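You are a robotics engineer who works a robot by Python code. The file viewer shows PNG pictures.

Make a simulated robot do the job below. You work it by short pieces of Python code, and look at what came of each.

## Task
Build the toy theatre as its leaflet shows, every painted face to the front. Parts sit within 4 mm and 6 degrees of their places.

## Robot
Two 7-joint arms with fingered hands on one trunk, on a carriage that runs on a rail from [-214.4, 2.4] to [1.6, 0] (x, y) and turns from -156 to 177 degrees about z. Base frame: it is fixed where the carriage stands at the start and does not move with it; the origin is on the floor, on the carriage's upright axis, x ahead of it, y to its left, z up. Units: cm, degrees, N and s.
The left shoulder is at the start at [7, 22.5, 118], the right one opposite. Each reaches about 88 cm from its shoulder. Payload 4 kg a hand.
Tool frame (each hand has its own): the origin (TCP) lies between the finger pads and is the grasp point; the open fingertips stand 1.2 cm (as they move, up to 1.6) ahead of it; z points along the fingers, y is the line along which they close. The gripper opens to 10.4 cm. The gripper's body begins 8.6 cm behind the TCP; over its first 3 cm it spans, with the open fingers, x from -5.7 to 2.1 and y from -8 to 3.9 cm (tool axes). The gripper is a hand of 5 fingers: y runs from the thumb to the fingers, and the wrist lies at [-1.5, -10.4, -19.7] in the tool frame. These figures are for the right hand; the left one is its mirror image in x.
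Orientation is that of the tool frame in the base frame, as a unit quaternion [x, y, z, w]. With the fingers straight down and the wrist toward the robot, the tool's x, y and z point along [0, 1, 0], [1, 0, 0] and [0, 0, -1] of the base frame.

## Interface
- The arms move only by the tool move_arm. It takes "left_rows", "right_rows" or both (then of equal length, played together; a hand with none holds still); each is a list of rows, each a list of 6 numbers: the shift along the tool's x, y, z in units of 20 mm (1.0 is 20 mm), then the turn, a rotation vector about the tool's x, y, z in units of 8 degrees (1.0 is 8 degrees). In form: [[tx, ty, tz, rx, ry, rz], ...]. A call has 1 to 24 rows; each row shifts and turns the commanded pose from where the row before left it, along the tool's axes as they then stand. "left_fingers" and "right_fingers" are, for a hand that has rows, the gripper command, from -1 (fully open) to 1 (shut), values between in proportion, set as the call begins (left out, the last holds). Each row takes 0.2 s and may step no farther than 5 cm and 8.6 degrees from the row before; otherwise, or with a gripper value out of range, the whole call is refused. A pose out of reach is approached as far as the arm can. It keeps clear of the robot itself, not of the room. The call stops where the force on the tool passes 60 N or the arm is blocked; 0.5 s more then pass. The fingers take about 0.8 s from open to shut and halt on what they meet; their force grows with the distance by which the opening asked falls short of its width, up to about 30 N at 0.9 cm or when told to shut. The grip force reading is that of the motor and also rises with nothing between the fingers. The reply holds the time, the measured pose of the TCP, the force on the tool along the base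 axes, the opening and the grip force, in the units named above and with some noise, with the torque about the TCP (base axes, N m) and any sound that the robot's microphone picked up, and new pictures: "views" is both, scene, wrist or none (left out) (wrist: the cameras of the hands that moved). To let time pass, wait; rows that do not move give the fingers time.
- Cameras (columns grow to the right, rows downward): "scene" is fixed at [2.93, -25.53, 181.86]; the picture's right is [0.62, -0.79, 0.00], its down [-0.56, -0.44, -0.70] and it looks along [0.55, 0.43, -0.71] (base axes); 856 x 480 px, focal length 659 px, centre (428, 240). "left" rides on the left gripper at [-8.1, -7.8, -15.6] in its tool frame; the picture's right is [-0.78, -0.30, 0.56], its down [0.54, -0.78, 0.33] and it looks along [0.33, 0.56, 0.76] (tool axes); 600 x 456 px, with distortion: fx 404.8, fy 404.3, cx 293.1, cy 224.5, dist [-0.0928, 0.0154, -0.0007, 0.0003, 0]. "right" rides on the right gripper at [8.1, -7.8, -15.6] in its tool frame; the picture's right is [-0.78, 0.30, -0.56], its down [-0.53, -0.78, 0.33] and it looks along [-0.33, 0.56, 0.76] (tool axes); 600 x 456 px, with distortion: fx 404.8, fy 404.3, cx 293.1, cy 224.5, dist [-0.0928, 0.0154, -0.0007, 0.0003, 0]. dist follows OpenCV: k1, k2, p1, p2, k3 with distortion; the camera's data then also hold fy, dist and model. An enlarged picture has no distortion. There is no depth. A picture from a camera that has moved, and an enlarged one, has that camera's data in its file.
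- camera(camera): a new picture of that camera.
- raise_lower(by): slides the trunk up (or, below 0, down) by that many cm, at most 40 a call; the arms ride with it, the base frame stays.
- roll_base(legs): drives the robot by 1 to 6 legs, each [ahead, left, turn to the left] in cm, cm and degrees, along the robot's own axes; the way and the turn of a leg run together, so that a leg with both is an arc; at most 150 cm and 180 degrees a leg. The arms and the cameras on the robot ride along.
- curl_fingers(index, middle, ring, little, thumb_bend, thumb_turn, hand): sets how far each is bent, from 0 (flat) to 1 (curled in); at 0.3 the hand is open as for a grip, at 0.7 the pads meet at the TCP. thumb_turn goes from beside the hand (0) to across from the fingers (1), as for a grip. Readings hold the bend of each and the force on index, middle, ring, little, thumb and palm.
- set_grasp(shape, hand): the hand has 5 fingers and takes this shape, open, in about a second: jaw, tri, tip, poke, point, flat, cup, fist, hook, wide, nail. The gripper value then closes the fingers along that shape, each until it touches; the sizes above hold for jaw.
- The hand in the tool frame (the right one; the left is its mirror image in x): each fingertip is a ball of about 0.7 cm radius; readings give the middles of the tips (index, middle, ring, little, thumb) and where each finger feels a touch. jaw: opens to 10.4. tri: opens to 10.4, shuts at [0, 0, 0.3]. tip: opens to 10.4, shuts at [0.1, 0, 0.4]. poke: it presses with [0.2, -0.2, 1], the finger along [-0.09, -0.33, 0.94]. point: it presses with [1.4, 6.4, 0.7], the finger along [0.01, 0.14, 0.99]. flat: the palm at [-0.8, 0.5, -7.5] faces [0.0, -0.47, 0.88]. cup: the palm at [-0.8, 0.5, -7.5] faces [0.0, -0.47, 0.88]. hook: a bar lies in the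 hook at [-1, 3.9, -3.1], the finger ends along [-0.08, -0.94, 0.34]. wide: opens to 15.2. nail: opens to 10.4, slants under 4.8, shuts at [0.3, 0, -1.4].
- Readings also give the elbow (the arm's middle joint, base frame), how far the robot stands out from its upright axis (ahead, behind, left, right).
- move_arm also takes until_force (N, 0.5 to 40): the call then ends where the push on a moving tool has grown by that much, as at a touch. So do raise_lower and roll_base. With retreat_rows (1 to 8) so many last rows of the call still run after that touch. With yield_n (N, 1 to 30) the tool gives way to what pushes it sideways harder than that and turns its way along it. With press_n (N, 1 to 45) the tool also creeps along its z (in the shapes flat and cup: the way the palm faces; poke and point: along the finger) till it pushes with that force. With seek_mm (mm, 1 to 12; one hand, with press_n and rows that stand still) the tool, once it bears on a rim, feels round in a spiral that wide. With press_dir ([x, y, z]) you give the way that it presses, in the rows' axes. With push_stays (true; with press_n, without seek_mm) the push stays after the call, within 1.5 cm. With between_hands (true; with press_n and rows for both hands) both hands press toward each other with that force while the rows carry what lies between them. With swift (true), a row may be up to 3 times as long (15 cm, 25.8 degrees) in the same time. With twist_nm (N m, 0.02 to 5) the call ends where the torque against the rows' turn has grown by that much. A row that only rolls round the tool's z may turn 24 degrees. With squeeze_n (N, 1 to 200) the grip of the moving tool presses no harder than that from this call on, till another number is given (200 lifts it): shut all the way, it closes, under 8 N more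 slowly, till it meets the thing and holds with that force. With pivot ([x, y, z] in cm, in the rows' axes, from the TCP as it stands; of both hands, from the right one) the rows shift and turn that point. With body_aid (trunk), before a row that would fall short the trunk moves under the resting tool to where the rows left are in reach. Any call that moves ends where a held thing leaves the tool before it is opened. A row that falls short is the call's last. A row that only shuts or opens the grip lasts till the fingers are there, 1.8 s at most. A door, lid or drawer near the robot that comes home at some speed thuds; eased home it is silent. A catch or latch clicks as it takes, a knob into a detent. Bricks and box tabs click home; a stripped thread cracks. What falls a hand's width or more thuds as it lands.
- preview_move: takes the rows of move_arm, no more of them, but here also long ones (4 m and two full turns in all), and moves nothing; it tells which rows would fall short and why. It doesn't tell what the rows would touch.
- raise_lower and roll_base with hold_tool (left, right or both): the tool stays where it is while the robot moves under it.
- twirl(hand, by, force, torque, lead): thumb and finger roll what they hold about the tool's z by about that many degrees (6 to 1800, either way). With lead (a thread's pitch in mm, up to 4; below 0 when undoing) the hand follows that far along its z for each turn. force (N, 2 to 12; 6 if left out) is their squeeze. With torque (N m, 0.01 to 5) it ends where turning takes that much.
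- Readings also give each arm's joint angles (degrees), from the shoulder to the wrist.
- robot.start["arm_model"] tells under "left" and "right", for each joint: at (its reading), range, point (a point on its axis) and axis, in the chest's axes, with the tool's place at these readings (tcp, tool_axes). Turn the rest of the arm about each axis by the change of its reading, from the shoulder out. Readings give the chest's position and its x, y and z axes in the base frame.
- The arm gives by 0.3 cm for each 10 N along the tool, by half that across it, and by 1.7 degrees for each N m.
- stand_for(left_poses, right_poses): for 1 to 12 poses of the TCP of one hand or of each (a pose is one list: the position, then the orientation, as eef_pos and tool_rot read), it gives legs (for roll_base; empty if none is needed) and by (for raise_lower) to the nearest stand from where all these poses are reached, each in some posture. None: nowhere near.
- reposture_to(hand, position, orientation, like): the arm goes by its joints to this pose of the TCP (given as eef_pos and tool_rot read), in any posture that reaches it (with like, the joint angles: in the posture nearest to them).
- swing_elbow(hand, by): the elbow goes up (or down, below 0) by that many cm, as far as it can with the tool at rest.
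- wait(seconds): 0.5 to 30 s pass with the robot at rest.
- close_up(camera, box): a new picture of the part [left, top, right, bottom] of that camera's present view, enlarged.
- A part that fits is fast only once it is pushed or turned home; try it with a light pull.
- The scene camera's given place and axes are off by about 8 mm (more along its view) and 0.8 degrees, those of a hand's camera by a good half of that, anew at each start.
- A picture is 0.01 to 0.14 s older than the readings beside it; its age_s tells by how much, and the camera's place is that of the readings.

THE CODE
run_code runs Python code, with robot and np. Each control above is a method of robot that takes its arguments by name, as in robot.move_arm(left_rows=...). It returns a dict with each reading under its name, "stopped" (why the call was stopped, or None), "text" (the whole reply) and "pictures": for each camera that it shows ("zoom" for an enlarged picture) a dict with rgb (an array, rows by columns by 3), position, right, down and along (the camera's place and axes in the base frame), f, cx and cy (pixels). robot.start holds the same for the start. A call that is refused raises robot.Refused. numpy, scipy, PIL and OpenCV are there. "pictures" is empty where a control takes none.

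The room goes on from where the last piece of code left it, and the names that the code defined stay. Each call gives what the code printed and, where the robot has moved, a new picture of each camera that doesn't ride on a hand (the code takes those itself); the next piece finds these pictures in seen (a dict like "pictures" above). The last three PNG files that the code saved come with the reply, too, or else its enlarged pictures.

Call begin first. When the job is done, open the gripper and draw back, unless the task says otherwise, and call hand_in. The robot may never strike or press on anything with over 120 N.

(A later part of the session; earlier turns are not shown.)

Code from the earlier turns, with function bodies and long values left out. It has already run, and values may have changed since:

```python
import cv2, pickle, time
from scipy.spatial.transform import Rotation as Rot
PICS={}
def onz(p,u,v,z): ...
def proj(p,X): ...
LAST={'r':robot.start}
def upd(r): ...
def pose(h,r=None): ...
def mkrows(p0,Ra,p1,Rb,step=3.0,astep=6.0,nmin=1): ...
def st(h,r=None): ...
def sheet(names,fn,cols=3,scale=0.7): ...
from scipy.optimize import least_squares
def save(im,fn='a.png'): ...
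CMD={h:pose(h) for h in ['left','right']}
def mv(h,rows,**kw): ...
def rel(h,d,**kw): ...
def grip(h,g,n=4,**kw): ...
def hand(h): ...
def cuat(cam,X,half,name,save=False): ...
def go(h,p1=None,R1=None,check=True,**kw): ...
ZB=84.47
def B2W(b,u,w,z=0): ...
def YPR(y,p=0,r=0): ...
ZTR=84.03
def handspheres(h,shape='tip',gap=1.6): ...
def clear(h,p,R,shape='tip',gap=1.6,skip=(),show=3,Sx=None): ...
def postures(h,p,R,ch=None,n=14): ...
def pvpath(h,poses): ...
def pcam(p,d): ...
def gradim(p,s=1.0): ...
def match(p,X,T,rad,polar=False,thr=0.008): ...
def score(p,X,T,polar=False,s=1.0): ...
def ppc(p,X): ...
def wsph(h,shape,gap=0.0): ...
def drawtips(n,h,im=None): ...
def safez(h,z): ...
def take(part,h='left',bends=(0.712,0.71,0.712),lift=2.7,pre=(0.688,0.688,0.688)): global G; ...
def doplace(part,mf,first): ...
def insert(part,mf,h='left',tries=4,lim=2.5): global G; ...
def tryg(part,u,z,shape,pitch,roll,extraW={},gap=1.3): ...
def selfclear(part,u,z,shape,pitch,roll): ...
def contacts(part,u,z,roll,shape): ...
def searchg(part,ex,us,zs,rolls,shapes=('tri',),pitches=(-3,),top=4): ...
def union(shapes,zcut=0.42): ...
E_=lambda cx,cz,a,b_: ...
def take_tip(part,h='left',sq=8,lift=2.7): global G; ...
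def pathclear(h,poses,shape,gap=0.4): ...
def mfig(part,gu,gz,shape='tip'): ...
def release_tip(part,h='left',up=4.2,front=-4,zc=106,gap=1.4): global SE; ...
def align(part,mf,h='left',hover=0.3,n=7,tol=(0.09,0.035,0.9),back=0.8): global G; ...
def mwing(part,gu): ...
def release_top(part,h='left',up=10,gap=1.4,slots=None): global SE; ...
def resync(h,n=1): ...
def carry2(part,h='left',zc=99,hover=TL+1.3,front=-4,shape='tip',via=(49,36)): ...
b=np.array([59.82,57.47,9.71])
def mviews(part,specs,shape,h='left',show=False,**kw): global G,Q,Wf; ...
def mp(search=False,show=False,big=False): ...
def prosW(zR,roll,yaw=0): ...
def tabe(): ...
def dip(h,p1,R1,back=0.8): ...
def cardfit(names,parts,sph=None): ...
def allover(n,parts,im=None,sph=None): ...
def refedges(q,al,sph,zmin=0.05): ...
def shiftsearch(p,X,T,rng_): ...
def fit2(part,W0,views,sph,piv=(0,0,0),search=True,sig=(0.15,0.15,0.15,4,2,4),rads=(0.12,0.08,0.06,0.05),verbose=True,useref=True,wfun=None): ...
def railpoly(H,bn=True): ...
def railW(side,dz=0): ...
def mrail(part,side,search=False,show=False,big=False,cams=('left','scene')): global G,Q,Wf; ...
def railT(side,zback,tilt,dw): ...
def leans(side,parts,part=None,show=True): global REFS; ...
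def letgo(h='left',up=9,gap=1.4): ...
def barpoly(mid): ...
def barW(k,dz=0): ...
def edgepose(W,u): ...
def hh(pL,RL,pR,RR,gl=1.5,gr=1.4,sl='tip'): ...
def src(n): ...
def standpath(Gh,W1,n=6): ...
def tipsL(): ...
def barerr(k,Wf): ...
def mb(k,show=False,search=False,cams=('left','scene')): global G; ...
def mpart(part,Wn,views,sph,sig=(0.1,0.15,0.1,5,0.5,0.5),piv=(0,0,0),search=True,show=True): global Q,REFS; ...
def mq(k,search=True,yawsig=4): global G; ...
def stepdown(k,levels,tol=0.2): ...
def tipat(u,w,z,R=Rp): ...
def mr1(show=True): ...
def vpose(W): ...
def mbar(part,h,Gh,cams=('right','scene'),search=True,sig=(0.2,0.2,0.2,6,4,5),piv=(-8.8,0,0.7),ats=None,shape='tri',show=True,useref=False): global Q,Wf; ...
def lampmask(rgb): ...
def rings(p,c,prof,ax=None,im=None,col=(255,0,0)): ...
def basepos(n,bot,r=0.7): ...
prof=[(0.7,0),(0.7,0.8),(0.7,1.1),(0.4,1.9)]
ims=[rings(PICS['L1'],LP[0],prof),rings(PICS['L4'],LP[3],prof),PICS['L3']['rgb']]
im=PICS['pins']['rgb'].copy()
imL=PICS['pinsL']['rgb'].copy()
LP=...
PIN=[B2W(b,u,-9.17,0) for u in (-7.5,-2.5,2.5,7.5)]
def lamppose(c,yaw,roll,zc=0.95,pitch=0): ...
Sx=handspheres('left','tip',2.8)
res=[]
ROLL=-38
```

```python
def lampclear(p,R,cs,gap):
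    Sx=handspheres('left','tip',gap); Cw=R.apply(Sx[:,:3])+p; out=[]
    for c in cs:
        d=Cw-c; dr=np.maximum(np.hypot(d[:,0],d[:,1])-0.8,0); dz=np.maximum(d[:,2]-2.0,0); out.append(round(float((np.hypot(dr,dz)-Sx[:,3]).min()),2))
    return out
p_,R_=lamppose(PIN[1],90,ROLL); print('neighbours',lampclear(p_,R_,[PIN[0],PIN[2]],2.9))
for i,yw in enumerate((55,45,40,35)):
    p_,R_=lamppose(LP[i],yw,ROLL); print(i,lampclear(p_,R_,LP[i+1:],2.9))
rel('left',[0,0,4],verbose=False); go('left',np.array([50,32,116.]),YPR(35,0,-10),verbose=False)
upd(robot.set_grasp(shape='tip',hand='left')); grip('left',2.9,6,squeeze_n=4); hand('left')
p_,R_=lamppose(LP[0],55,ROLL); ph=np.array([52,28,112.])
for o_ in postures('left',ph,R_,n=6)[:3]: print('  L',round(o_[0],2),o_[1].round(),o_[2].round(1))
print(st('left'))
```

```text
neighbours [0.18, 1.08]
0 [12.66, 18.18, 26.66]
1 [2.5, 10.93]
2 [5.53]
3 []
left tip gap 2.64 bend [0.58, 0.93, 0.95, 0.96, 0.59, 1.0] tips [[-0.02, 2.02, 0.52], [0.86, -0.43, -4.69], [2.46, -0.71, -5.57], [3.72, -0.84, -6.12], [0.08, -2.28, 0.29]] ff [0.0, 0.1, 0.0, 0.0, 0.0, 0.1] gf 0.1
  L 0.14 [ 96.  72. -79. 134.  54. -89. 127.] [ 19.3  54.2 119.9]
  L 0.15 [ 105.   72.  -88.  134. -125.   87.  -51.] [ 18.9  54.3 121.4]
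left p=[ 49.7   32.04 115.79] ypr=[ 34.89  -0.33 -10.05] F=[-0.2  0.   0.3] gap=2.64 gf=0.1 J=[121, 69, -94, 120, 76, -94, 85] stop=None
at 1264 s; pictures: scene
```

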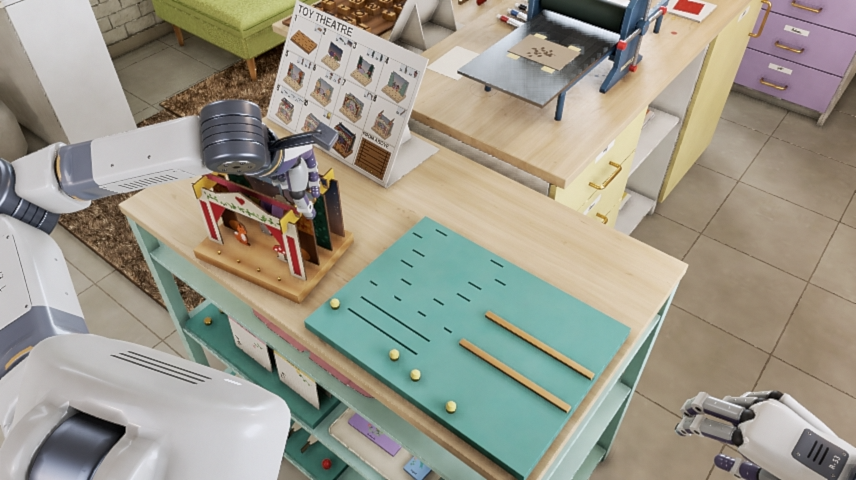

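```python
def lampedges(c,Rl,cp,zmin=-1):
    "silhouette and colour edges of the lamp, world points and tangents"
    cl=Rl.inv().apply(cp-c); az=np.arctan2(cl[1],cl[0]); el=np.arctan2(cl[2]-1,np.hypot(cl[0],cl[1])); X=[];T=[]
    r0,z1,z2,r3,z3=LPAR
    def arc(r,z,a0,a1,n):
        for a in np.linspace(a0,a1,n): X.append([r*np.cos(az+a),r*np.sin(az+a),z]); T.append([-np.sin(az+a),np.cos(az+a),0])
    arc(r0,0,-1.45,1.45,17); arc(r0,z1,-1.45,1.45,17)
    for s in (-1,1):
        for z in np.linspace(0.1,z2-0.1,7): X.append([r0*np.cos(az+s*np.pi/2),r0*np.sin(az+s*np.pi/2),z]); T.append([0,0,1])
    kk=(r0-r3)/(z3-z2); t=kk*np.tan(el)
    if abs(t)<0.97:
        a=np.pi/2+np.arcsin(t)
        for s in (-1,1):
            e=np.array([np.cos(az+s*a),np.sin(az+s*a),0])
            for f in np.linspace(0.15,0.85,5): X.append(e*(r0+(r3-r0)*f)+[0,0,z2+(z3-z2)*f]); v=e*(r3-r0)+[0,0,z3-z2]; T.append(v/np.linalg.norm(v))
            if a>np.pi/2+0.15: arc(r0,z2,s*(np.pi/2+0.05),s*(a-0.05),4)
        arc(r3,z3,a+0.1,2*np.pi-a-0.1,9)
    else: arc(r0,z2,np.pi/2,3*np.pi/2,15)
    return np.array(X),np.array(T,float)
LPAR=[0.8,0.8,1.2,0.45,1.9]
def sphhid(X,cp,sph):
    if sph is None: return np.zeros(len(X),bool)
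    d=X-cp; L=np.linalg.norm(d,axis=1); d=d/L[:,None]; t=(sph[:,:3]-cp)@d.T; d2=((sph[:,:3]-cp)**2).sum(1)[:,None]-t*t
    return ((d2<sph[:,3:]**2)&(t<L[None]+0.3)&(t>3)).any(0)
def lampover(n,c,Rl=None,sph=None,im=None):
    p=PICS[n] if isinstance(n,str) else n; Rl=Rot.identity() if Rl is None else Rl; im=p['rgb'].copy() if im is None else im
    Xl,_=lampedges(c,Rl,p['position']); X=c+Rl.apply(Xl)
    for uv in proj(p,X[~sphhid(X,p['position'],sph)]): cv2.circle(im,tuple(((uv-0.5)*16).round().astype(int).tolist()),18,(255,0,0),-1,cv2.LINE_AA,4)
    return im
p_,R_=lamppose(LP[0],55,ROLL); w1=(np.array([52,30,104.]),R_); w2=(p_+[-1,-2,7],R_); w3=(p_+[0,0,3],R_)
print(pvpath('left',[w1,w2,w3,(p_,R_)]),pathclear('left',[w1,w2,w3,(p_,R_)],'tip',2.8))
go('left',*w1,step=2,astep=5); go('left',*w2,step=2); resync('left'); go('left',*w3,step=1); resync('left')
cuat('left',LP[0]+[0,0,1],70,'v0'); cuat('scene',LP[0]+[0,0,1.5],25,'v1')
sheet([drawtips(n,'left',lampover(n,LP[0])) for n in ['v0','v1']],'a.png',2,1)
```

```text
every row is in reach (3.23, 'pros', [-0.9, 3.7, -5.0])
left p=[ 51.9   30.05 103.91] ypr=[ 54.79  -0.27 -37.85] F=[-0.3 -0.4 -0.2] gap=2.64 gf=0.1 J=[103, 77, -103, 136, 41, -76, 134] stop=None
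left p=[52.9  33.85 92.03] ypr=[ 54.74  -0.21 -38.02] F=[-0.1 -1.  -0.1] gap=2.64 gf=0.1 J=[86, 78, -110, 127, 19, -61, 143] stop=None
left p=[53.85 36.01 88.19] ypr=[ 54.77  -0.32 -37.99] F=[-0.6  0.2 -0.5] gap=2.64 gf=0.0 J=[81, 77, -111, 121, 14, -55, 147] stop=None
at 1270 s; pictures: scene, a.png
```

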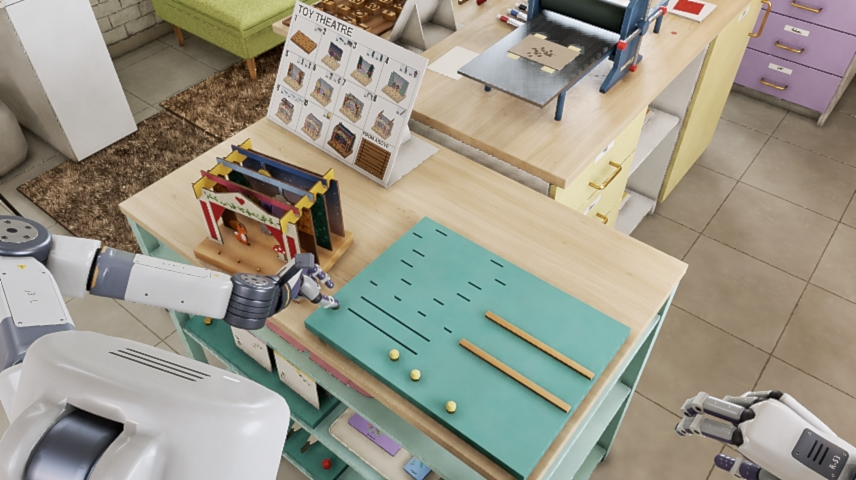

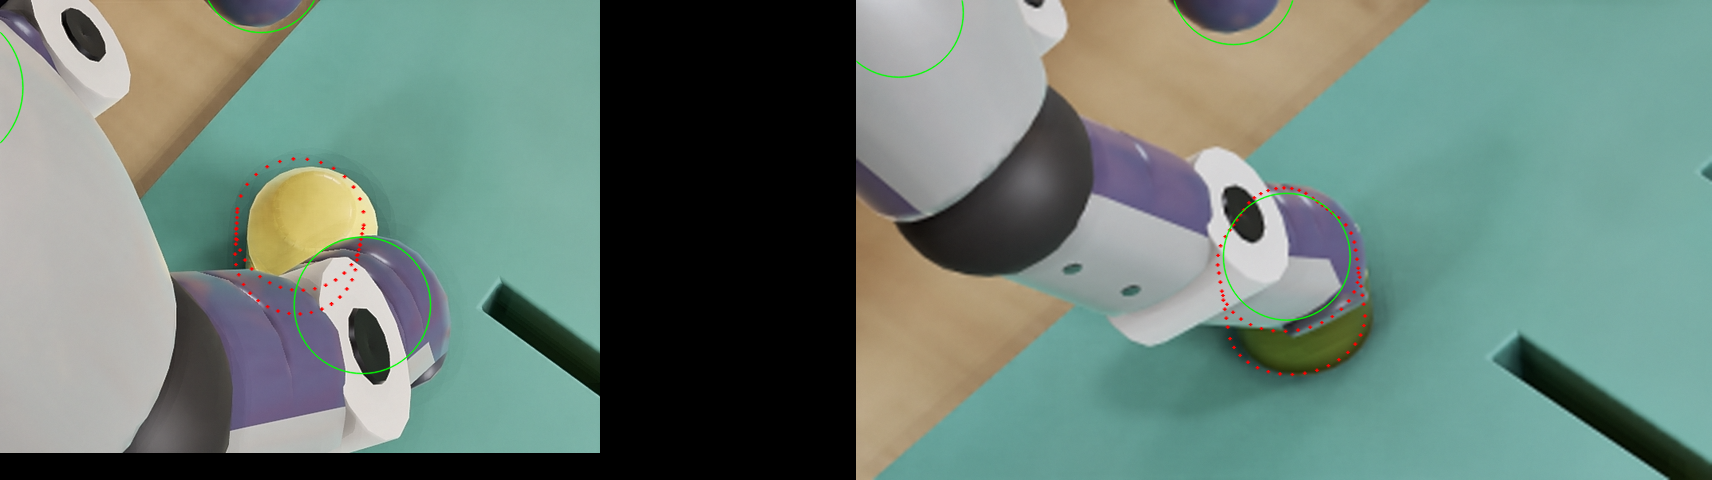

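```python
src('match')
def fitlamp(views,c0,Rl0=None,sph=None,sig=(0.3,0.3,0.01,0.01,0.01),rads=(0.2,0.12,0.08),fitpar=False,piv=0.0,verbose=True):
    global LPAR
    Rl0=Rot.identity() if Rl0 is None else Rl0; x=np.zeros(5); par0=np.array(LPAR); pp=np.zeros(5)
    def P(x):
        Rl=Rot.from_rotvec(np.radians([x[3],x[4],0]))*Rl0; return c0+Rl0.apply([0,0,piv])+x[:3]-Rl.apply([0,0,piv]),Rl
    for rad in rads:
        c,Rl=P(x); ob=[]
        for n in views:
            p=PICS[n] if isinstance(n,str) else n; gradim(p); Xl,Tl=lampedges(c,Rl,p['position']); X=c+Rl.apply(Xl); m=~sphhid(X,p['position'],sph); kk=ppc(p,c)
            if m.sum()<3: continue
            uv,nn,ok,wt=match(p,X[m],Rl.apply(Tl[m]),max(2.5,rad*kk)); idx=np.where(m)[0][ok]; ob.append((p,idx,Xl,uv[ok],nn[ok],wt[ok],kk))
        def f(y,rep=False):
            global LPAR
            c,Rl=P(y[:5]); out=[];inf=[]
            for p,idx,Xl,uv,nn,wt,kk in ob:
                if fitpar:
                    LPAR=list(par0+y[5:]); X2,_=lampedges(c,Rl,p['position']); Xl=X2 if len(X2)==len(Xl) else Xl
                e=((proj(p,c+Rl.apply(Xl[idx]))-uv)*nn).sum(1)/kk; z=e/0.015; out.append(z/(1+z*z)**0.25*wt*0.6); inf.append(f"{p['cam'][0]} {len(e)}:{np.median(np.abs(e))*10:.2f}")
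            out.append(y[:5]/np.array(sig))
            if fitpar: out.append(y[5:]/0.2)
            return inf if rep else np.concatenate(out)
        s=least_squares(f,np.r_[x,pp] if fitpar else x); x=s.x[:5]
        if fitpar: pp=s.x[5:]; LPAR=list(par0+pp)
    if verbose: print('lamp fit',x.round(2),f(s.x,True),np.round(LPAR,2) if fitpar else '')
    return P(x)
LP[3],_=fitlamp(['L4'],LP[3],fitpar=True); LP[0],_=fitlamp(['L1'],LP[0],fitpar=True); LP[2],_=fitlamp(['L3'],LP[2],fitpar=True); LP[1],_=fitlamp(['L23'],LP[1])
print(LP)
sheet([lampover(n,c) for n,c in zip(['L1','L23','L3','L4'],LP)],'a.png',2,1)
rel('left',[0,0,3],verbose=False)
upd(robot.swing_elbow(hand='left',by=-16)); resync('left'); print(st('left'),LAST['r']['left_elbow'])
```

```text
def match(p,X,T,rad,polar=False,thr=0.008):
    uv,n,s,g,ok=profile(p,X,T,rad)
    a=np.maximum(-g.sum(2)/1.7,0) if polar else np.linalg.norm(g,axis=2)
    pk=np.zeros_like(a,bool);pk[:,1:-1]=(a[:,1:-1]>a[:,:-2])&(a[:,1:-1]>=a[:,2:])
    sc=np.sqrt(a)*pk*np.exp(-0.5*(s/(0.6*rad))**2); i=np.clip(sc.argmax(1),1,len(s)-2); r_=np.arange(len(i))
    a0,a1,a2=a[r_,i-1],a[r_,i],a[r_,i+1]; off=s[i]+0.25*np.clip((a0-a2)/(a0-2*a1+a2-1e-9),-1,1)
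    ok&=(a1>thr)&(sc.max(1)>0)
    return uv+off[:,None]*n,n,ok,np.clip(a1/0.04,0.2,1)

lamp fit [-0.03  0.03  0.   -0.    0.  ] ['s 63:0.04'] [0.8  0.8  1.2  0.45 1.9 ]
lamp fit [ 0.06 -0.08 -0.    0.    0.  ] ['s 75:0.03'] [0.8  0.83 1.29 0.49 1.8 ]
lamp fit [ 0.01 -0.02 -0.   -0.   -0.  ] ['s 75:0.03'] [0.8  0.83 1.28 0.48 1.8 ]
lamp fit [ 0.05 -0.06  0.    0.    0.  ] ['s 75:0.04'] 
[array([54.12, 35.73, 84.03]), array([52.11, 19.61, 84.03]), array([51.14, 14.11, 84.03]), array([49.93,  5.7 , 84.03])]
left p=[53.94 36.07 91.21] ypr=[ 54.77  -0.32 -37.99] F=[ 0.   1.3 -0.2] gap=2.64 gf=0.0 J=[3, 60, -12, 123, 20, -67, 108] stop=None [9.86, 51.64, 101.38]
at 1275 s; pictures: scene, a.png
```

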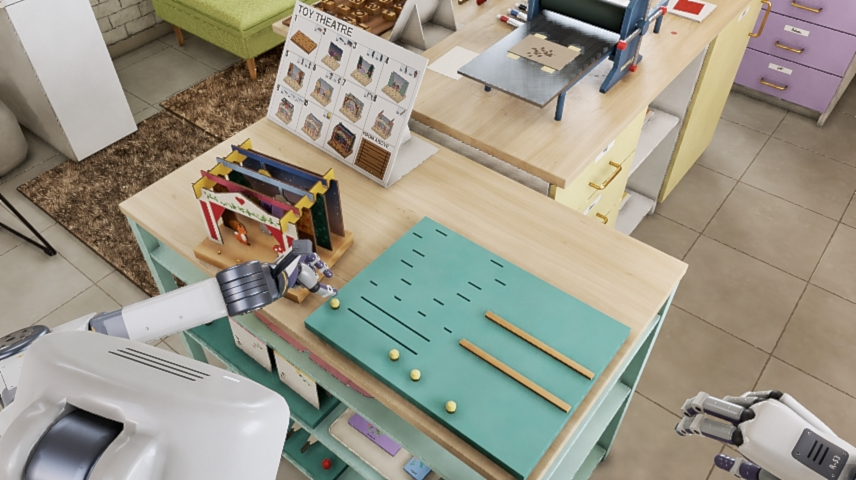

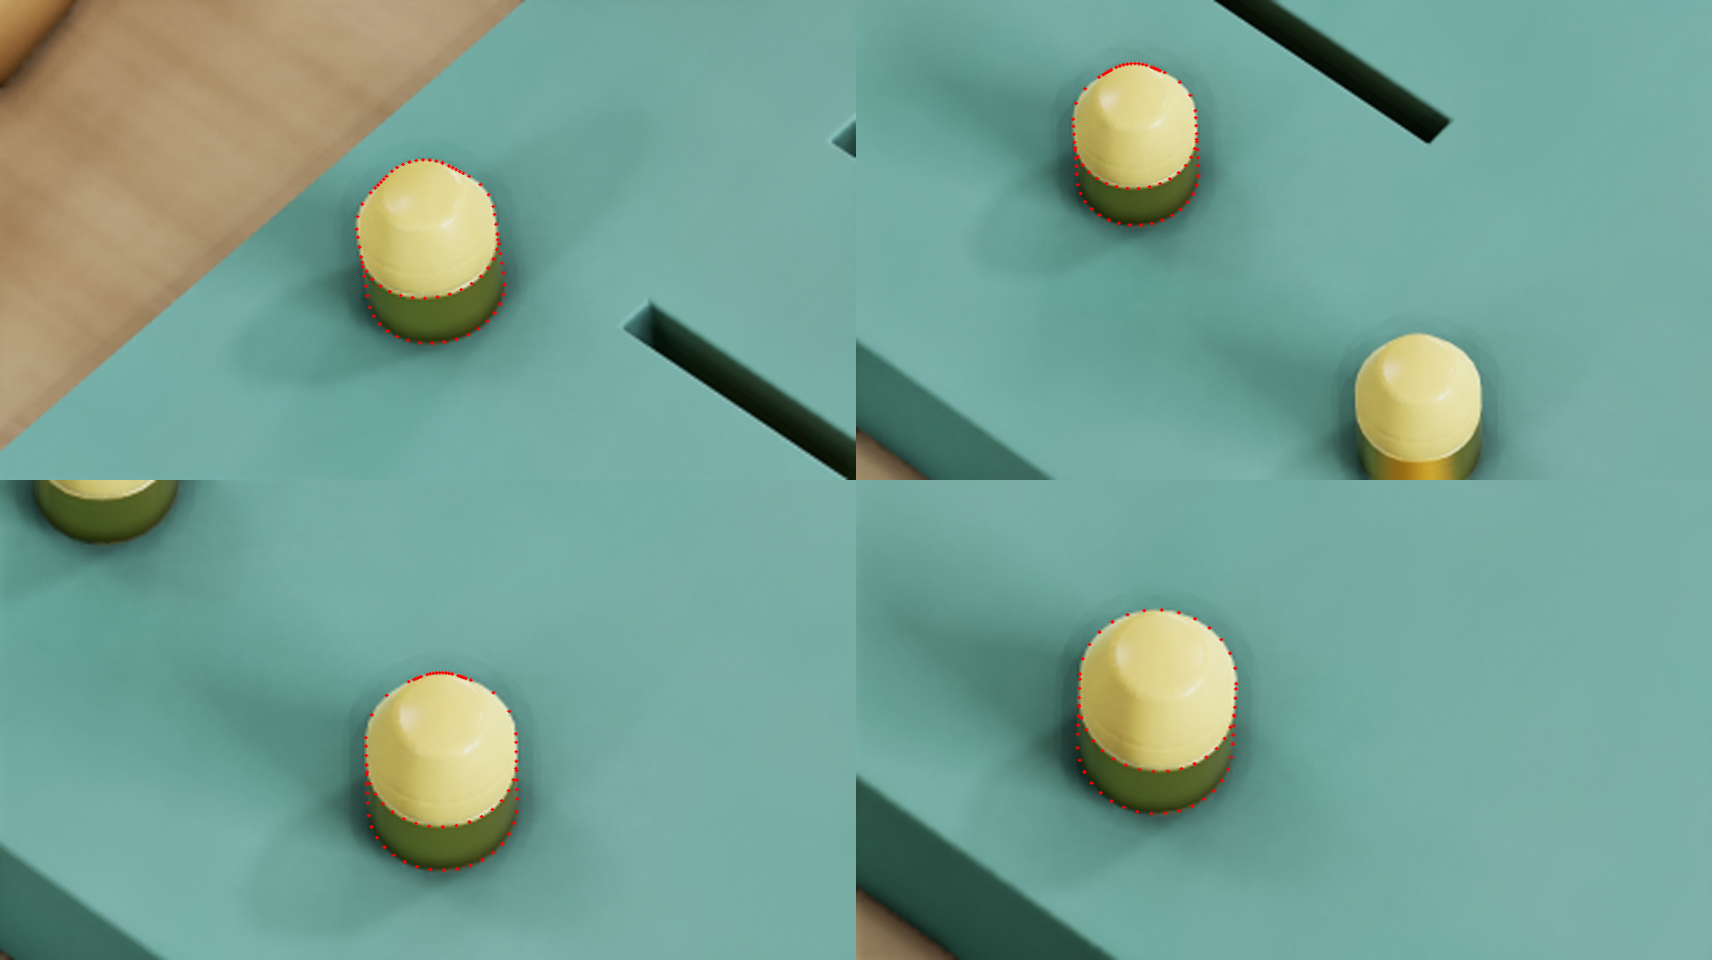

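```python
def seelamp(c,gap,cams=('left','scene'),show=True,**kw):
    ns=[]
    for cam in cams: cuat(cam,c+[0,0,1],{'left':75,'scene':22,'right':25}[cam],'v'+cam); ns.append('v'+cam)
    return ns,wsph('left','tip',gap)
i=0; YW=55
p_,R_=lamppose(LP[i],YW,ROLL,1.0)
go('left',p_+[0,0,2.2],R_,step=0.8,verbose=False)
r=go('left',p_,R_,step=0.3,until_force=2); print(LAST['r']['left_finger forces'])
ns,sph=seelamp(LP[i],2.7)
cL,_=fitlamp(['vleft'],LP[i],sph=sph); cS,_=fitlamp(['vscene'],LP[i],sph=sph)
sheet([drawtips(n,'left',lampover(n,c_,sph=sph)) for n,c_ in zip(ns,(cL,cS))],'a.png',2,1)
pp,RR=pose('left'); print('lamp axis in tool at pad height',RR.inv().apply(cL+[0,0,1.0]-pp)); hand('left')
```

```text
left p=[53.81 35.86 85.46] ypr=[ 54.77  -0.32 -37.99] F=[-0.3  0.4  0.7] gap=2.63 gf=0.0 J=[-1, 55, -14, 118, 12, -61, 108] stop=stopped in row 8 (left hand): the force on the tool changed by as much as was asked; the commanded pose now lies on the row's line, as far along as the tool got
[0.1, 0.0, 0.1, 0.0, 0.4, 0.0]
lamp fit [-0.02 -0.02  0.   -0.    0.  ] ['l 63:0.10'] 
lamp fit [-0.  0.  0.  0.  0.] ['s 56:0.05'] 
lamp axis in tool at pad height [0.01 0.04 0.54]
left tip gap 2.63 bend [0.58, 0.93, 0.95, 0.96, 0.59, 1.0] tips [[0.02, 2.21, 0.51], [0.86, -0.43, -4.69], [2.46, -0.71, -5.57], [3.72, -0.84, -6.12], [-0.07, -2.23, 0.28]] ff [0.1, 0.0, 0.1, 0.0, 0.4, 0.0] gf 0.0
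at 1278 s; pictures: scene, a.png
```

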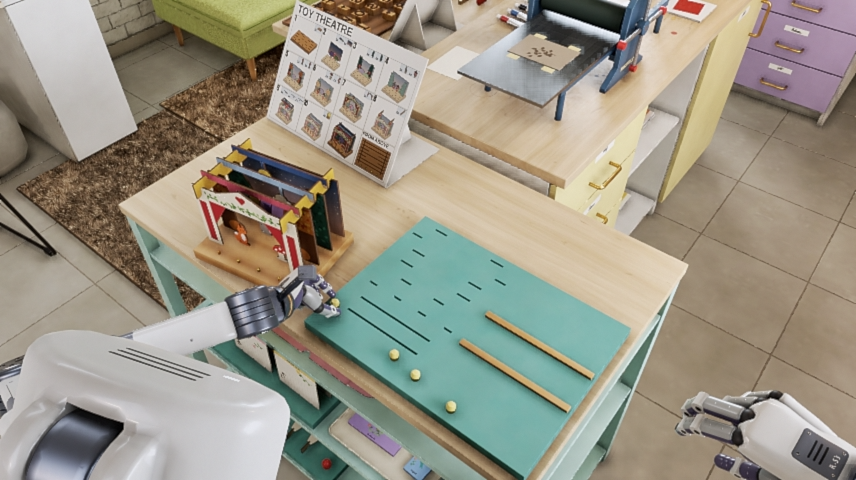

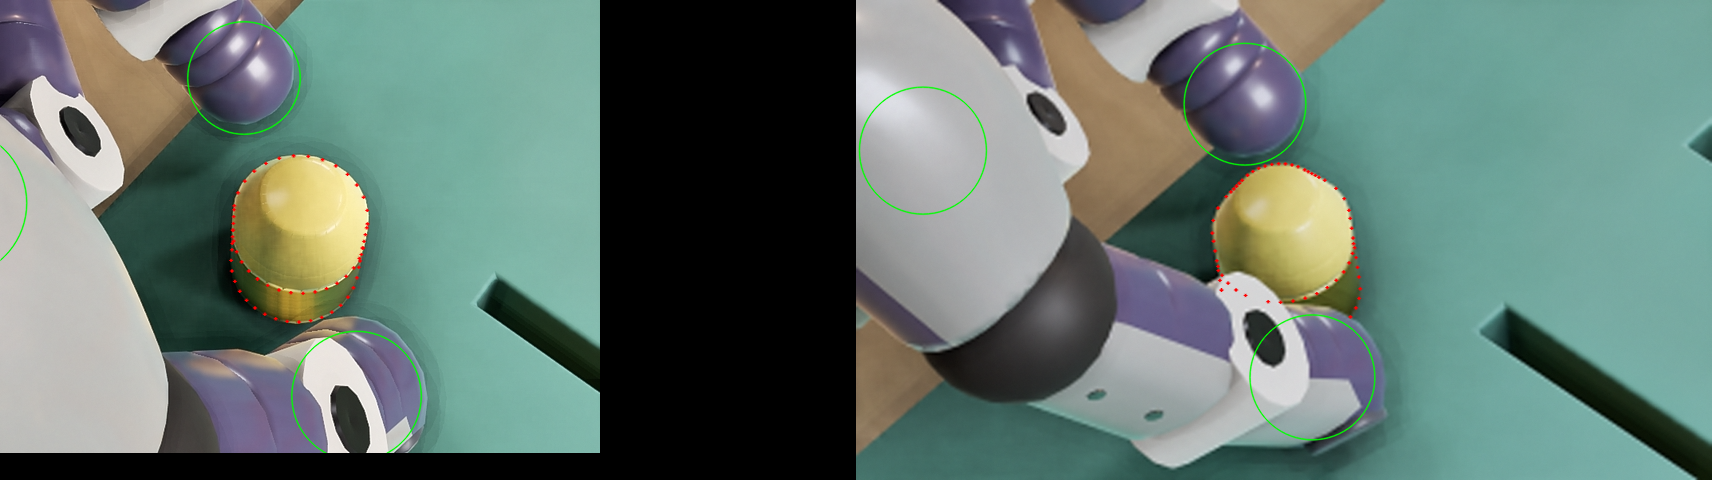

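```python
print(LAST['r']['left_touch'],LAST['r']['left_finger forces'])
pp,RR=pose('left')
for t in LAST['r']['left_touch']:
    if t is not None: print(pp+RR.apply(t))
print([ (pp+RR.apply(t)).round(2) for t in np.array(LAST['r']['left_fingertips'])[[0,4]]])
print(LAST['r']['text'][:1500])
```

```text
[None, None, None, None, [0.49, -2.34, 1.19]] [0.1, 0.0, 0.1, 0.0, 0.4, 0.0]
[52.75 33.75 84.21]
[array([55.33, 37.5 , 85.06]), array([52.71, 33.91, 85.27])]
clock: 1278.3
left_eef_pos: [53.81, 35.86, 85.46]
left_tool_rot: [0.287, 0.901, -0.096, 0.311]
left_contact_force: [-0.3, 0.4, 0.7]
left_moment: [0.01, 0.01, -0.02]
left_finger_gap: 2.63
left_finger_force: 0.0
left_shape: tip
left_bend: [0.58, 0.93, 0.95, 0.96, 0.59, 1.0]
left_finger forces: [0.1, 0.0, 0.1, 0.0, 0.4, 0.0]
left_fingertips: [[0.02, 2.21, 0.51], [0.86, -0.43, -4.69], [2.46, -0.71, -5.57], [3.72, -0.84, -6.12], [-0.07, -2.23, 0.28]]
left_touch: [-, -, -, -, [0.49, -2.34, 1.19]]
left_joint angles: [-0.8, 55.2, -14.4, 118.2, 12.3, -61.1, 108.2]
left_elbow: [8.85, 50.2, 98.84]
right_eef_pos: [47.99, -28.23, 115.88]
right_tool_rot: [-0.005, 0.942, 0.319, 0.103]
right_contact_force: [0.0, 0.3, -0.4]
right_moment: [0.02, 0.0, 0.01]
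right_finger_gap: 4.43
right_finger_force: 0.0
right_shape: fingers
right_bend: [0.56, 0.56, 0.95, 0.96, 0.53, 1.0]
right_finger forces: [0.1, 0.1, 0.1, 0.1, 0.1, 0.1]
right_fingertips: [[0.56, 2.56, 0.38], [-1.1, 2.52, 0.42], [-2.53, -0.67, -5.45], [-3.51, -0.73, -6.16], [-0.17, -3.32, 0.29]]
right_joint angles: [69.9, 76.3, -54.5, 94.5, -25.2, 73.6, 100.6]
right_elbow: [16.55, -54.98, 116.4]
left joints allow a turn about the tool's z of: [350.0, -100.0]
trunk travel left (down, up): [-68.1, 25.9]
robot x, y, heading: [0.23, 0.05, -0.2]
stands out: [56.4, 236.5, 58.2, 61.6]
chest position: [0.06, 0.02, 118.54]
chest axes: [[1.0, 0.0, 0.0001], [0.0, 1.0, 0.0001], [-0.0001, -0.0001, 1.0]]
stopped in row 8 (left hand): the force on the tool c
at 1278 s; pictures: none, as the robot has not moved
```

```python
grip('left',0,8,squeeze_n=4); print(st('left')); hand('left'); print(LAST['r']['left_touch'])
ns,sph=seelamp(LP[i],1.5)
c1,R1=fitlamp(ns,LP[i],sph=sph,sig=(0.2,0.2,0.05,3,3))
sheet([drawtips(n,'left',lampover(n,c1,R1,sph=sph)) for n in ns],'b.png',2,1)
r=rel('left',[0,0,2.0],step=0.4,until_force=4); hand('left'); print(LAST['r']['left_touch'])
ns,sph=seelamp(c1+[0,0,2],1.5)
c2,R2=fitlamp(ns,c1+[0,0,2],R1,sph=sph,sig=(0.2,0.2,0.2,6,6),piv=1.1)
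sheet([drawtips(n,'left',lampover(n,c2,R2,sph=sph)) for n in ns],'a.png',2,1)
```

```text
left p=[53.82 35.87 85.47] ypr=[ 54.77  -0.32 -37.99] F=[-0.6 -0.2  0.8] gap=0.96 gf=2.6 J=[-1, 55, -14, 118, 12, -61, 108] stop=None
left tip gap 0.96 bend [0.65, 0.96, 0.98, 0.99, 0.65, 1.0] tips [[-0.11, 1.05, 0.42], [0.78, -0.41, -5.25], [2.44, -0.65, -6.07], [3.6, -0.63, -6.62], [-0.01, -1.63, 0.33]] ff [3.2, 0.0, 0.0, 0.1, 4.0, 0.0] gf 2.6
[[-0.1, 0.67, 0.39], None, None, None, [0.03, -1.07, 0.45]]
lamp fit [-0.06 -0.01  0.06 -0.27  1.69] ['l 45:0.10', 's 42:0.08'] 
left p=[53.88 35.8  87.53] ypr=[ 54.77  -0.32 -37.99] F=[-0.1  0.8  0.6] gap=0.95 gf=2.7 J=[0, 56, -13, 120, 15, -64, 108] stop=None
left tip gap 0.95 bend [0.65, 0.96, 0.98, 0.99, 0.65, 1.0] tips [[-0.11, 1.05, 0.42], [0.78, -0.41, -5.25], [2.44, -0.65, -6.07], [3.6, -0.63, -6.62], [-0.01, -1.63, 0.33]] ff [3.2, 0.0, 0.1, 0.0, 3.3, 0.0] gf 2.7
[[-0.13, 0.7, 0.46], None, None, None, [-0.04, -1.01, 0.33]]
lamp fit [-0.07 -0.21  0.24  4.48 -6.74] ['l 44:0.14', 's 42:0.09']
at 1282 s; pictures: scene, b.png, a.png
```

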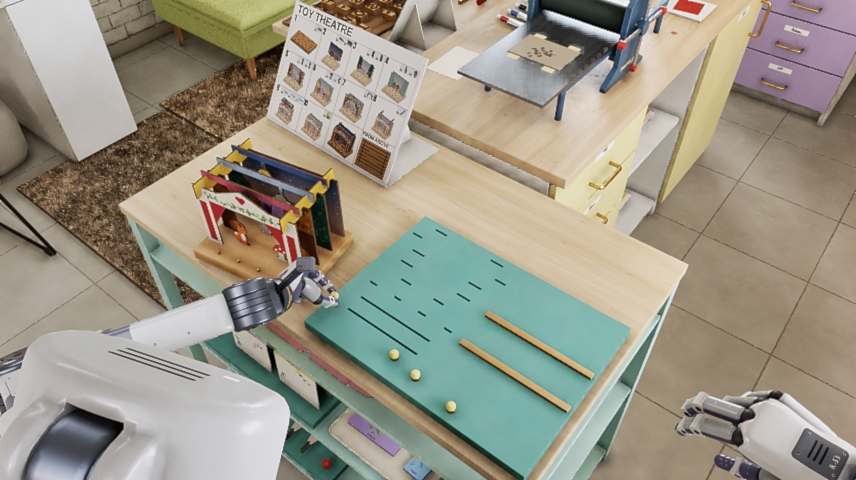

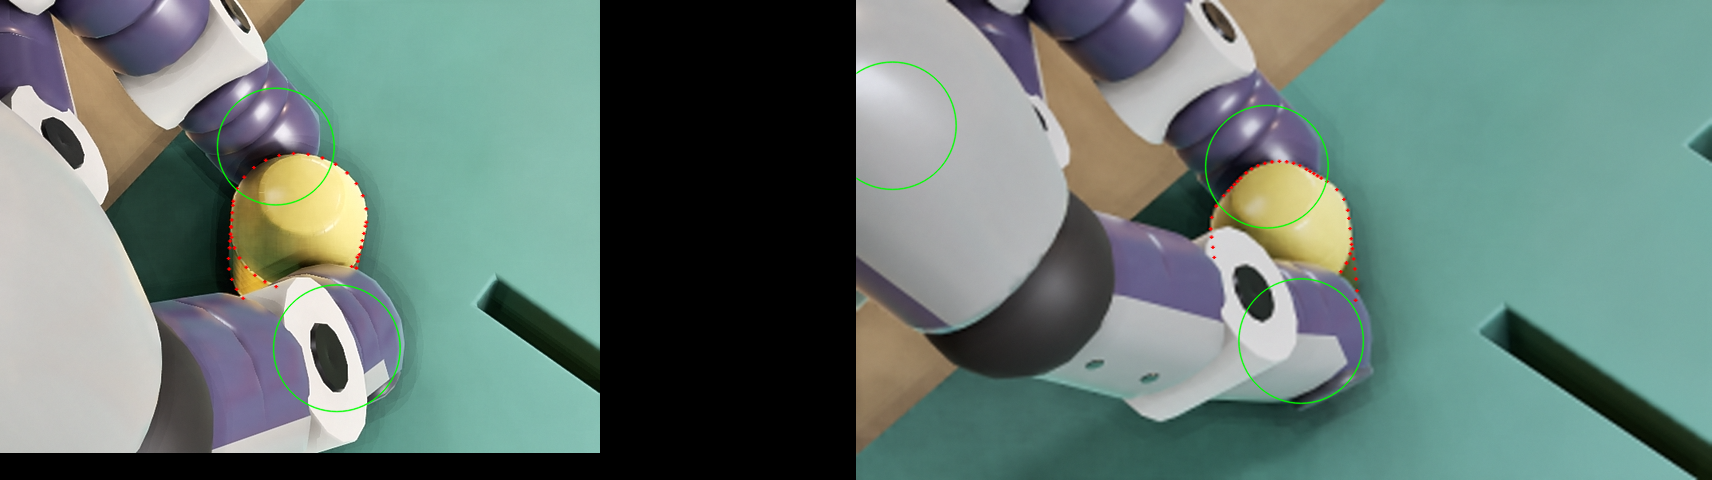

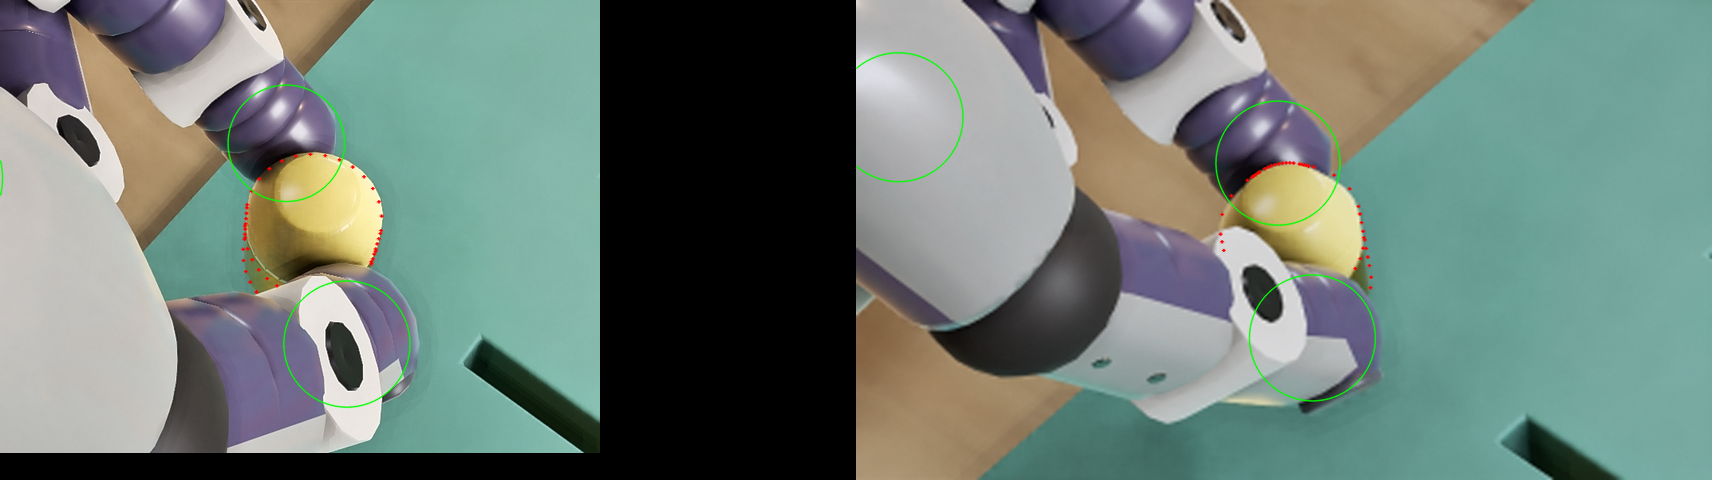

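```python
_le0=lampedges
def lampedges(c,Rl,cp):
    X,T=_le0(c,Rl,cp)
    if not TOPRING: return X,T
    cl=Rl.inv().apply(cp-c); az=np.arctan2(cl[1],cl[0]); a=az+np.linspace(-1.9,1.9,15); r3,z3=LPAR[3:5]
    return np.r_[X,np.c_[r3*np.cos(a),r3*np.sin(a),np.full(15,z3)]],np.r_[T,np.c_[-np.sin(a),np.cos(a),np.zeros(15)]]
TOPRING=True
def lamphand(c,Rl):
    p,R=pose('left'); return R.inv().apply(c-p),R.inv()*Rl
def lampworld(GL):
    p,R=pose('left'); return p+R.apply(GL[0]),R*GL[1]
def lampsph():
    p,R=pose('left'); t=np.array(LAST['r']['left_fingertips'])[4]; S=wsph('left','tip',1.5)
    Sx=handspheres('left','tip',1.5); th=(Sx[:,1]<-1.2)&(np.abs(Sx[:,0])<0.5)
    S=S[th].copy(); S[:,3]+=0.06; return S
def mlamp(GL,sig=(0.06,0.06,0.04,4,4),show=True):
    c,Rl=lampworld(GL); cuat('left',c+[0,0,1],60,'vleft'); sph=lampsph()
    c,Rl=fitlamp(['vleft'],c,Rl,sph=sph,sig=sig,piv=1.1,rads=(0.12,0.08,0.05))
    ax=Rl.apply([0,0,1]); print('   lamp bottom',c.round(2),'tilt(x,y)',np.degrees(ax[:2]).round(1))
    if show: save(lampover('vleft',c,Rl,sph),'b.png')
    return lamphand(c,Rl)
GL=lamphand(LP[0]+[0.03,-0.05,2.06],Rot.identity()); GL=mlamp(GL)
j=3
pj,Rj=lamppose(PIN[j],90,ROLL,1.15)
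w0=(CMD['left'][0]+[0,0,3.5],CMD['left'][1]); w1=(np.array([50.5,41,91.]),Rj); w2=(pj+[-1.0,0,4],Rj)
print(pvpath('left',[w0,w1,w2,(pj,Rj)]),pathclear('left',[w0,w1,w2,(pj,Rj)],'tip',1.6))
for w in [w0,w1,w2]: go('left',*w,step=1.2,astep=4,verbose=False)
resync('left'); print(st('left')); hand('left')
GL=mlamp(GL)
def pinover(n,d=np.zeros(3),im=None):
    p=PICS[n]; im=p['rgb'].copy() if im is None else im
    for c in PIN: rings(p,c+d,[(0.3,0),(0.2,0.8)],im=im,col=(0,255,255))
    return im
cuat('left',PIN[j]+[0,2,1],130,'v0'); cuat('scene',PIN[j]+[0,2,2],35,'v1')
c,Rl=lampworld(GL); sheet([pinover(n,im=lampover(n,c,Rl,lampsph())) for n in ['v0','v1']],'a.png',2,1)
```

```text
lamp fit [ 0.02 -0.08  0.02  1.47 -1.97] ['l 58:0.10'] 
   lamp bottom [54.21 35.62 86.11] tilt(x,y) [-2.  -1.5]
every row is in reach (1.75, 'pros', [0.0, -1.6, 0.3])
left p=[50.89 48.62 89.89] ypr=[ 90.25  -0.03 -38.17] F=[-0.4  0.4 -0.4] gap=0.84 gf=2.7 J=[-2, 55, -3, 119, 7, -87, 125] stop=None
left tip gap 0.84 bend [0.65, 0.97, 0.98, 0.99, 0.66, 1.0] tips [[-0.13, 1.11, 0.41], [0.74, -0.45, -5.3], [2.44, -0.65, -6.07], [3.6, -0.63, -6.62], [-0.08, -1.66, 0.36]] ff [3.6, 0.0, 0.0, 0.0, 3.7, 0.0] gf 2.7
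lamp fit [ 0.03 -0.04  0.    0.14 -0.57] ['l 56:0.09'] 
   lamp bottom [51.31 48.63 88.47] tilt(x,y) [-1.5 -2.2]
at 1288 s; pictures: scene, b.png, a.png
```

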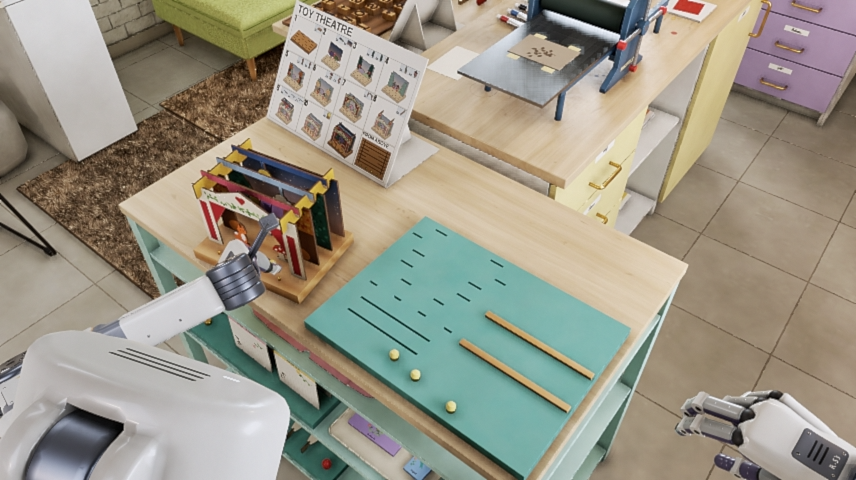

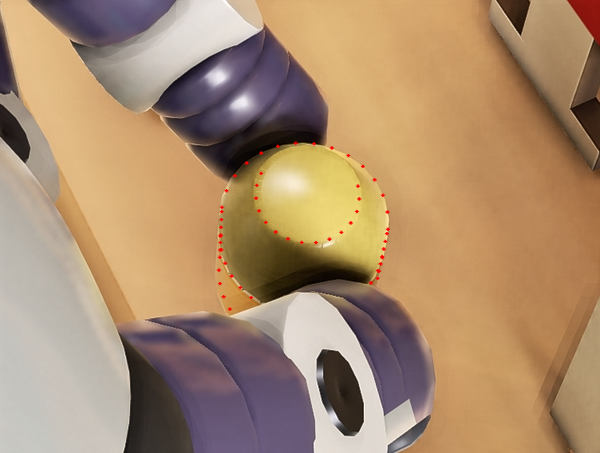

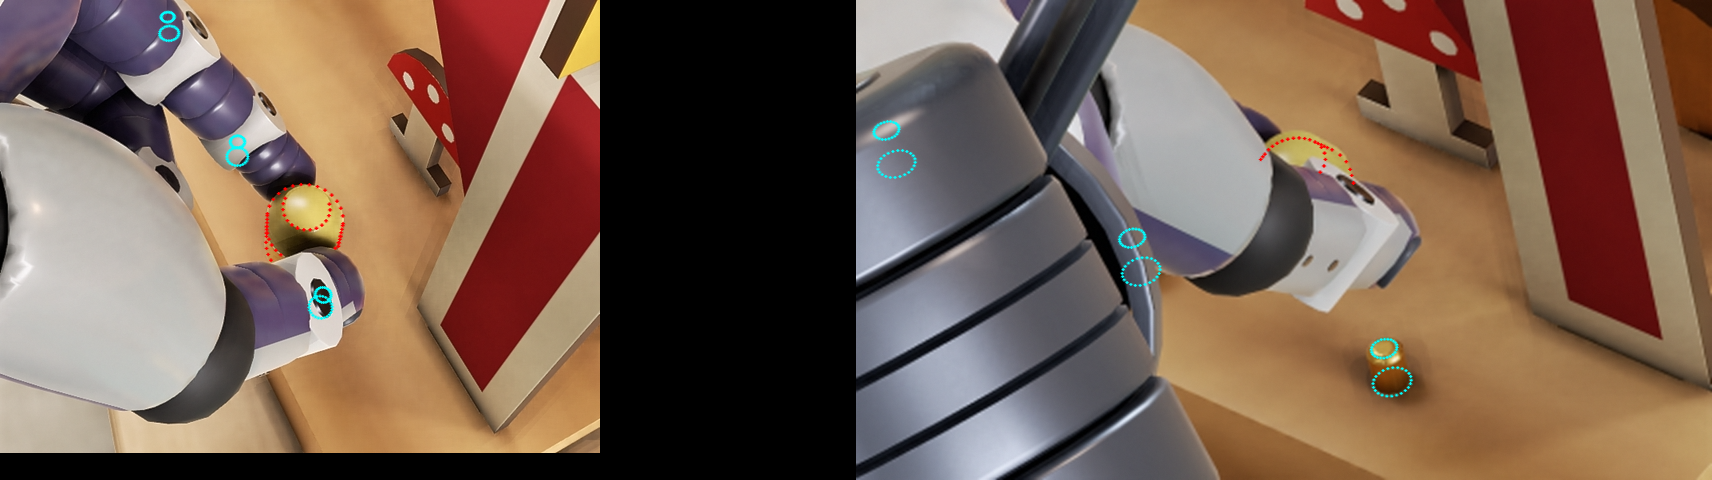

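```python
def fitpin(n,c0,sph=None):
    p=PICS[n]; gradim(p); x=np.zeros(2); cl=p['position']-c0; az=np.arctan2(cl[1],cl[0]); X=[];T=[]
    for r_,z_,a0,a1,m in [(0.3,0,-1.4,1.4,13),(0.19,0.8,0,2*np.pi-0.3,16),(0.3,0.7,1.7,2*np.pi-1.7,11)]:
        for a in np.linspace(a0,a1,m): X.append([r_*np.cos(az+a),r_*np.sin(az+a),z_]); T.append([-np.sin(az+a),np.cos(az+a),0])
    for s in (-1,1):
        for z_ in np.linspace(0.1,0.6,5): X.append([0.3*np.cos(az+s*np.pi/2),0.3*np.sin(az+s*np.pi/2),z_]); T.append([0,0,1])
    X=np.array(X);T=np.array(T,float); kk=ppc(p,c0)
    gradim(p,2.5); gradim(p,1.0)
    gs=[(score(p,c0+[dx,dy,0]+X,T,False,1.0),dx,dy) for dx in np.arange(-.3,.31,.03) for dy in np.arange(-.3,.31,.03)]
    x=np.array(max(gs)[1:]); gradim(p)
    for rad in (0.05,0.04):
        uv,nn,ok,wt=match(p,c0+np.r_[x,0]+X,T,max(2.5,rad*kk))
        def f(y):
            e=((proj(p,c0+np.r_[y,0]+X[ok])-uv[ok])*nn[ok]).sum(1)/kk/0.015; return e/(1+e*e)**0.25*wt[ok]
        x=least_squares(f,x).x
    c=c0+np.r_[x,0]; im=p['rgb'].copy()
    for uv in proj(p,c+X): cv2.circle(im,tuple(((uv-0.5)*16).round().astype(int).tolist()),16,(0,0,255),-1,cv2.LINE_AA,4)
    return c,im
go('left',pj+[-2.4,0,1.6],Rj,step=0.6,until_force=2.5); resync('left')
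GL=mlamp(GL,show=False)
cuat('left',PIN[j]+[-1,0,0.6],70,'v0'); cuat('scene',PIN[j]+[-1,0,1],25,'v1')
cpl,im0=fitpin('v0',PIN[j]); cps,im1=fitpin('v1',PIN[j]); print('pin by left',cpl-PIN[j],'by scene',cps-PIN[j])
c,Rl=lampworld(GL); sheet([lampover('v0',c,Rl,lampsph(),im0),lampover('v1',c,Rl,lampsph(),im1)],'a.png',2,1)
```

```text
left p=[49.45 48.56 87.54] ypr=[ 90.25  -0.03 -38.28] F=[ 0.  -0.3  0.2] gap=0.84 gf=2.7 J=[-7, 54, -2, 119, 5, -84, 127] stop=None
lamp fit [ 0.02  0.    0.02 -0.22  0.91] ['l 53:0.08'] 
   lamp bottom [49.88 48.54 86.13] tilt(x,y) [-0.6 -2. ]
pin by left [ 0.11 -0.    0.  ] by scene [-0.02 -0.04  0.  ]
at 1290 s; pictures: scene, a.png
```

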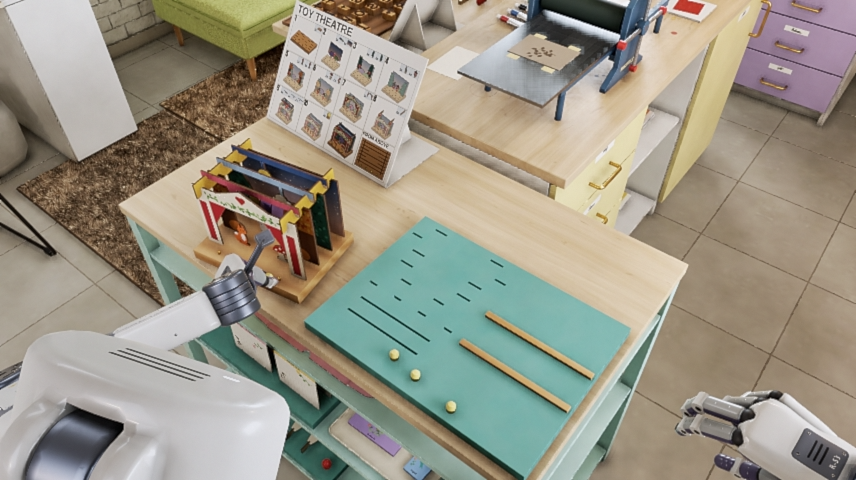

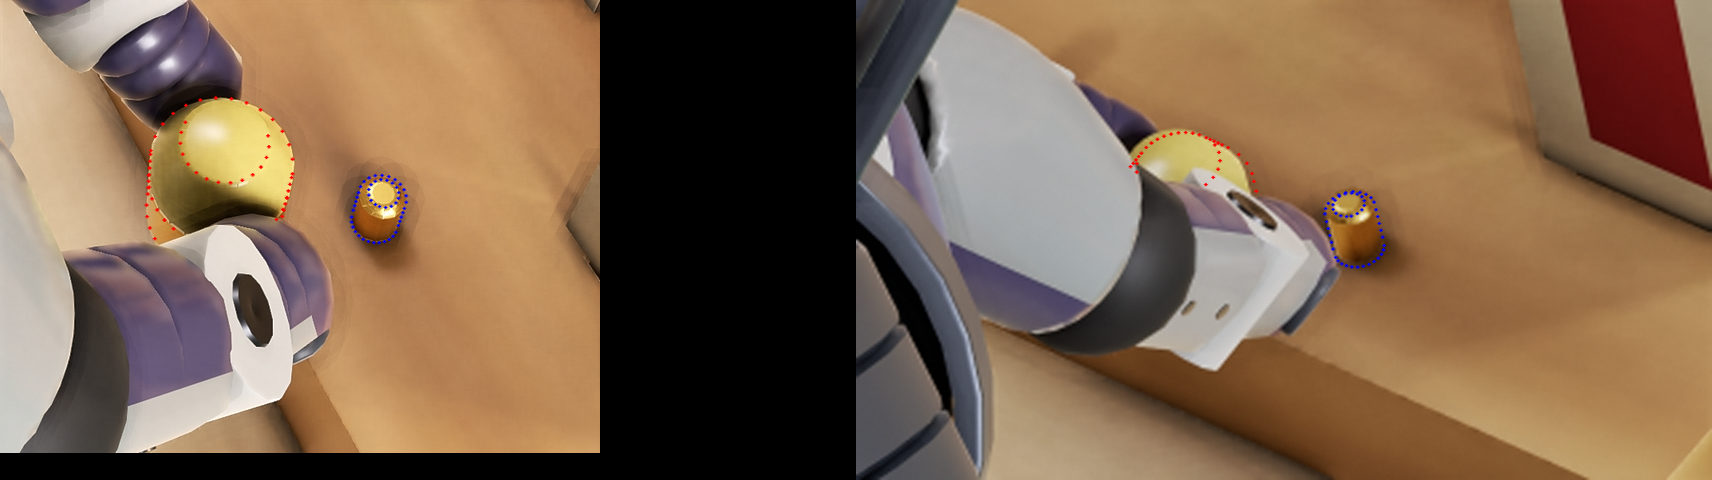

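```python
def servo(target,tol=0.04,n=3):
    "bring the lamp's bottom centre to target by the measured pose"
    for it in range(n):
        c,Rl=lampworld(GL); d=target-c
        if np.hypot(*d[:2])<tol and abs(d[2])<0.12: break
        p0,Ra=CMD['left']; rows=mkrows(p0,Ra,p0+d,Ra,0.4,1)+[[0]*6]*2
        r=mv('left',rows,until_force=2.5)
        if r['stopped']: print('stopped',r['stopped'][:60]); break
    c,Rl=lampworld(GL); print('servo err',(c-target).round(2)); return c
servo(cpl+[0,0,1.6],0.1,1); servo(cpl+[0,0,1.15])
r=rel('left',[0,0,-1.2],step=0.12,until_force=2); c,Rl=lampworld(GL); print('lamp bottom vs pin foot',(c-cpl).round(2)); hand('left'); print(LAST['r']['left_touch'])
GL=mlamp(GL)
cuat('left',PIN[j]+[0,0,1],90,'v0'); cuat('scene',PIN[j]+[0,0,1],25,'v1')
sheet([lampover(n,cc,None,lampsph()) for n,cc in (('v0',cpl),('v1',cps))],'a.png',2,1)
```

```text
servo err [-0.16  0.09 -0.06]
servo err [ 0.01 -0.09  0.08]
left p=[51.85 48.38 86.32] ypr=[ 90.25  -0.03 -38.28] F=[0.6 0.2 1.8] gap=0.97 gf=3.1 J=[-1, 52, -7, 114, 3, -83, 126] stop=stopped in row 9 (left hand): the force on the tool changed by as much as was asked; the commanded pose now lies on the row's line, as far along as the tool got
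lamp bottom vs pin foot [ 0.12 -0.15  0.44]
left tip gap 0.97 bend [0.65, 0.97, 0.98, 0.99, 0.65, 1.0] tips [[-0.13, 1.11, 0.41], [0.74, -0.45, -5.3], [2.44, -0.65, -6.07], [3.6, -0.63, -6.62], [-0.01, -1.45, 0.26]] ff [3.9, 0.0, 0.0, 0.1, 3.8, 0.1] gf 3.1
[[-0.08, 0.65, 0.38], None, None, None, [0.05, -0.87, 0.3]]
lamp fit [-0.09  0.01 -0.01  0.2  -1.66] ['l 49:0.13'] 
   lamp bottom [52.22 48.4  84.9 ] tilt(x,y) [-2.4 -2.2]
at 1297 s; pictures: scene, b.png, a.png
```

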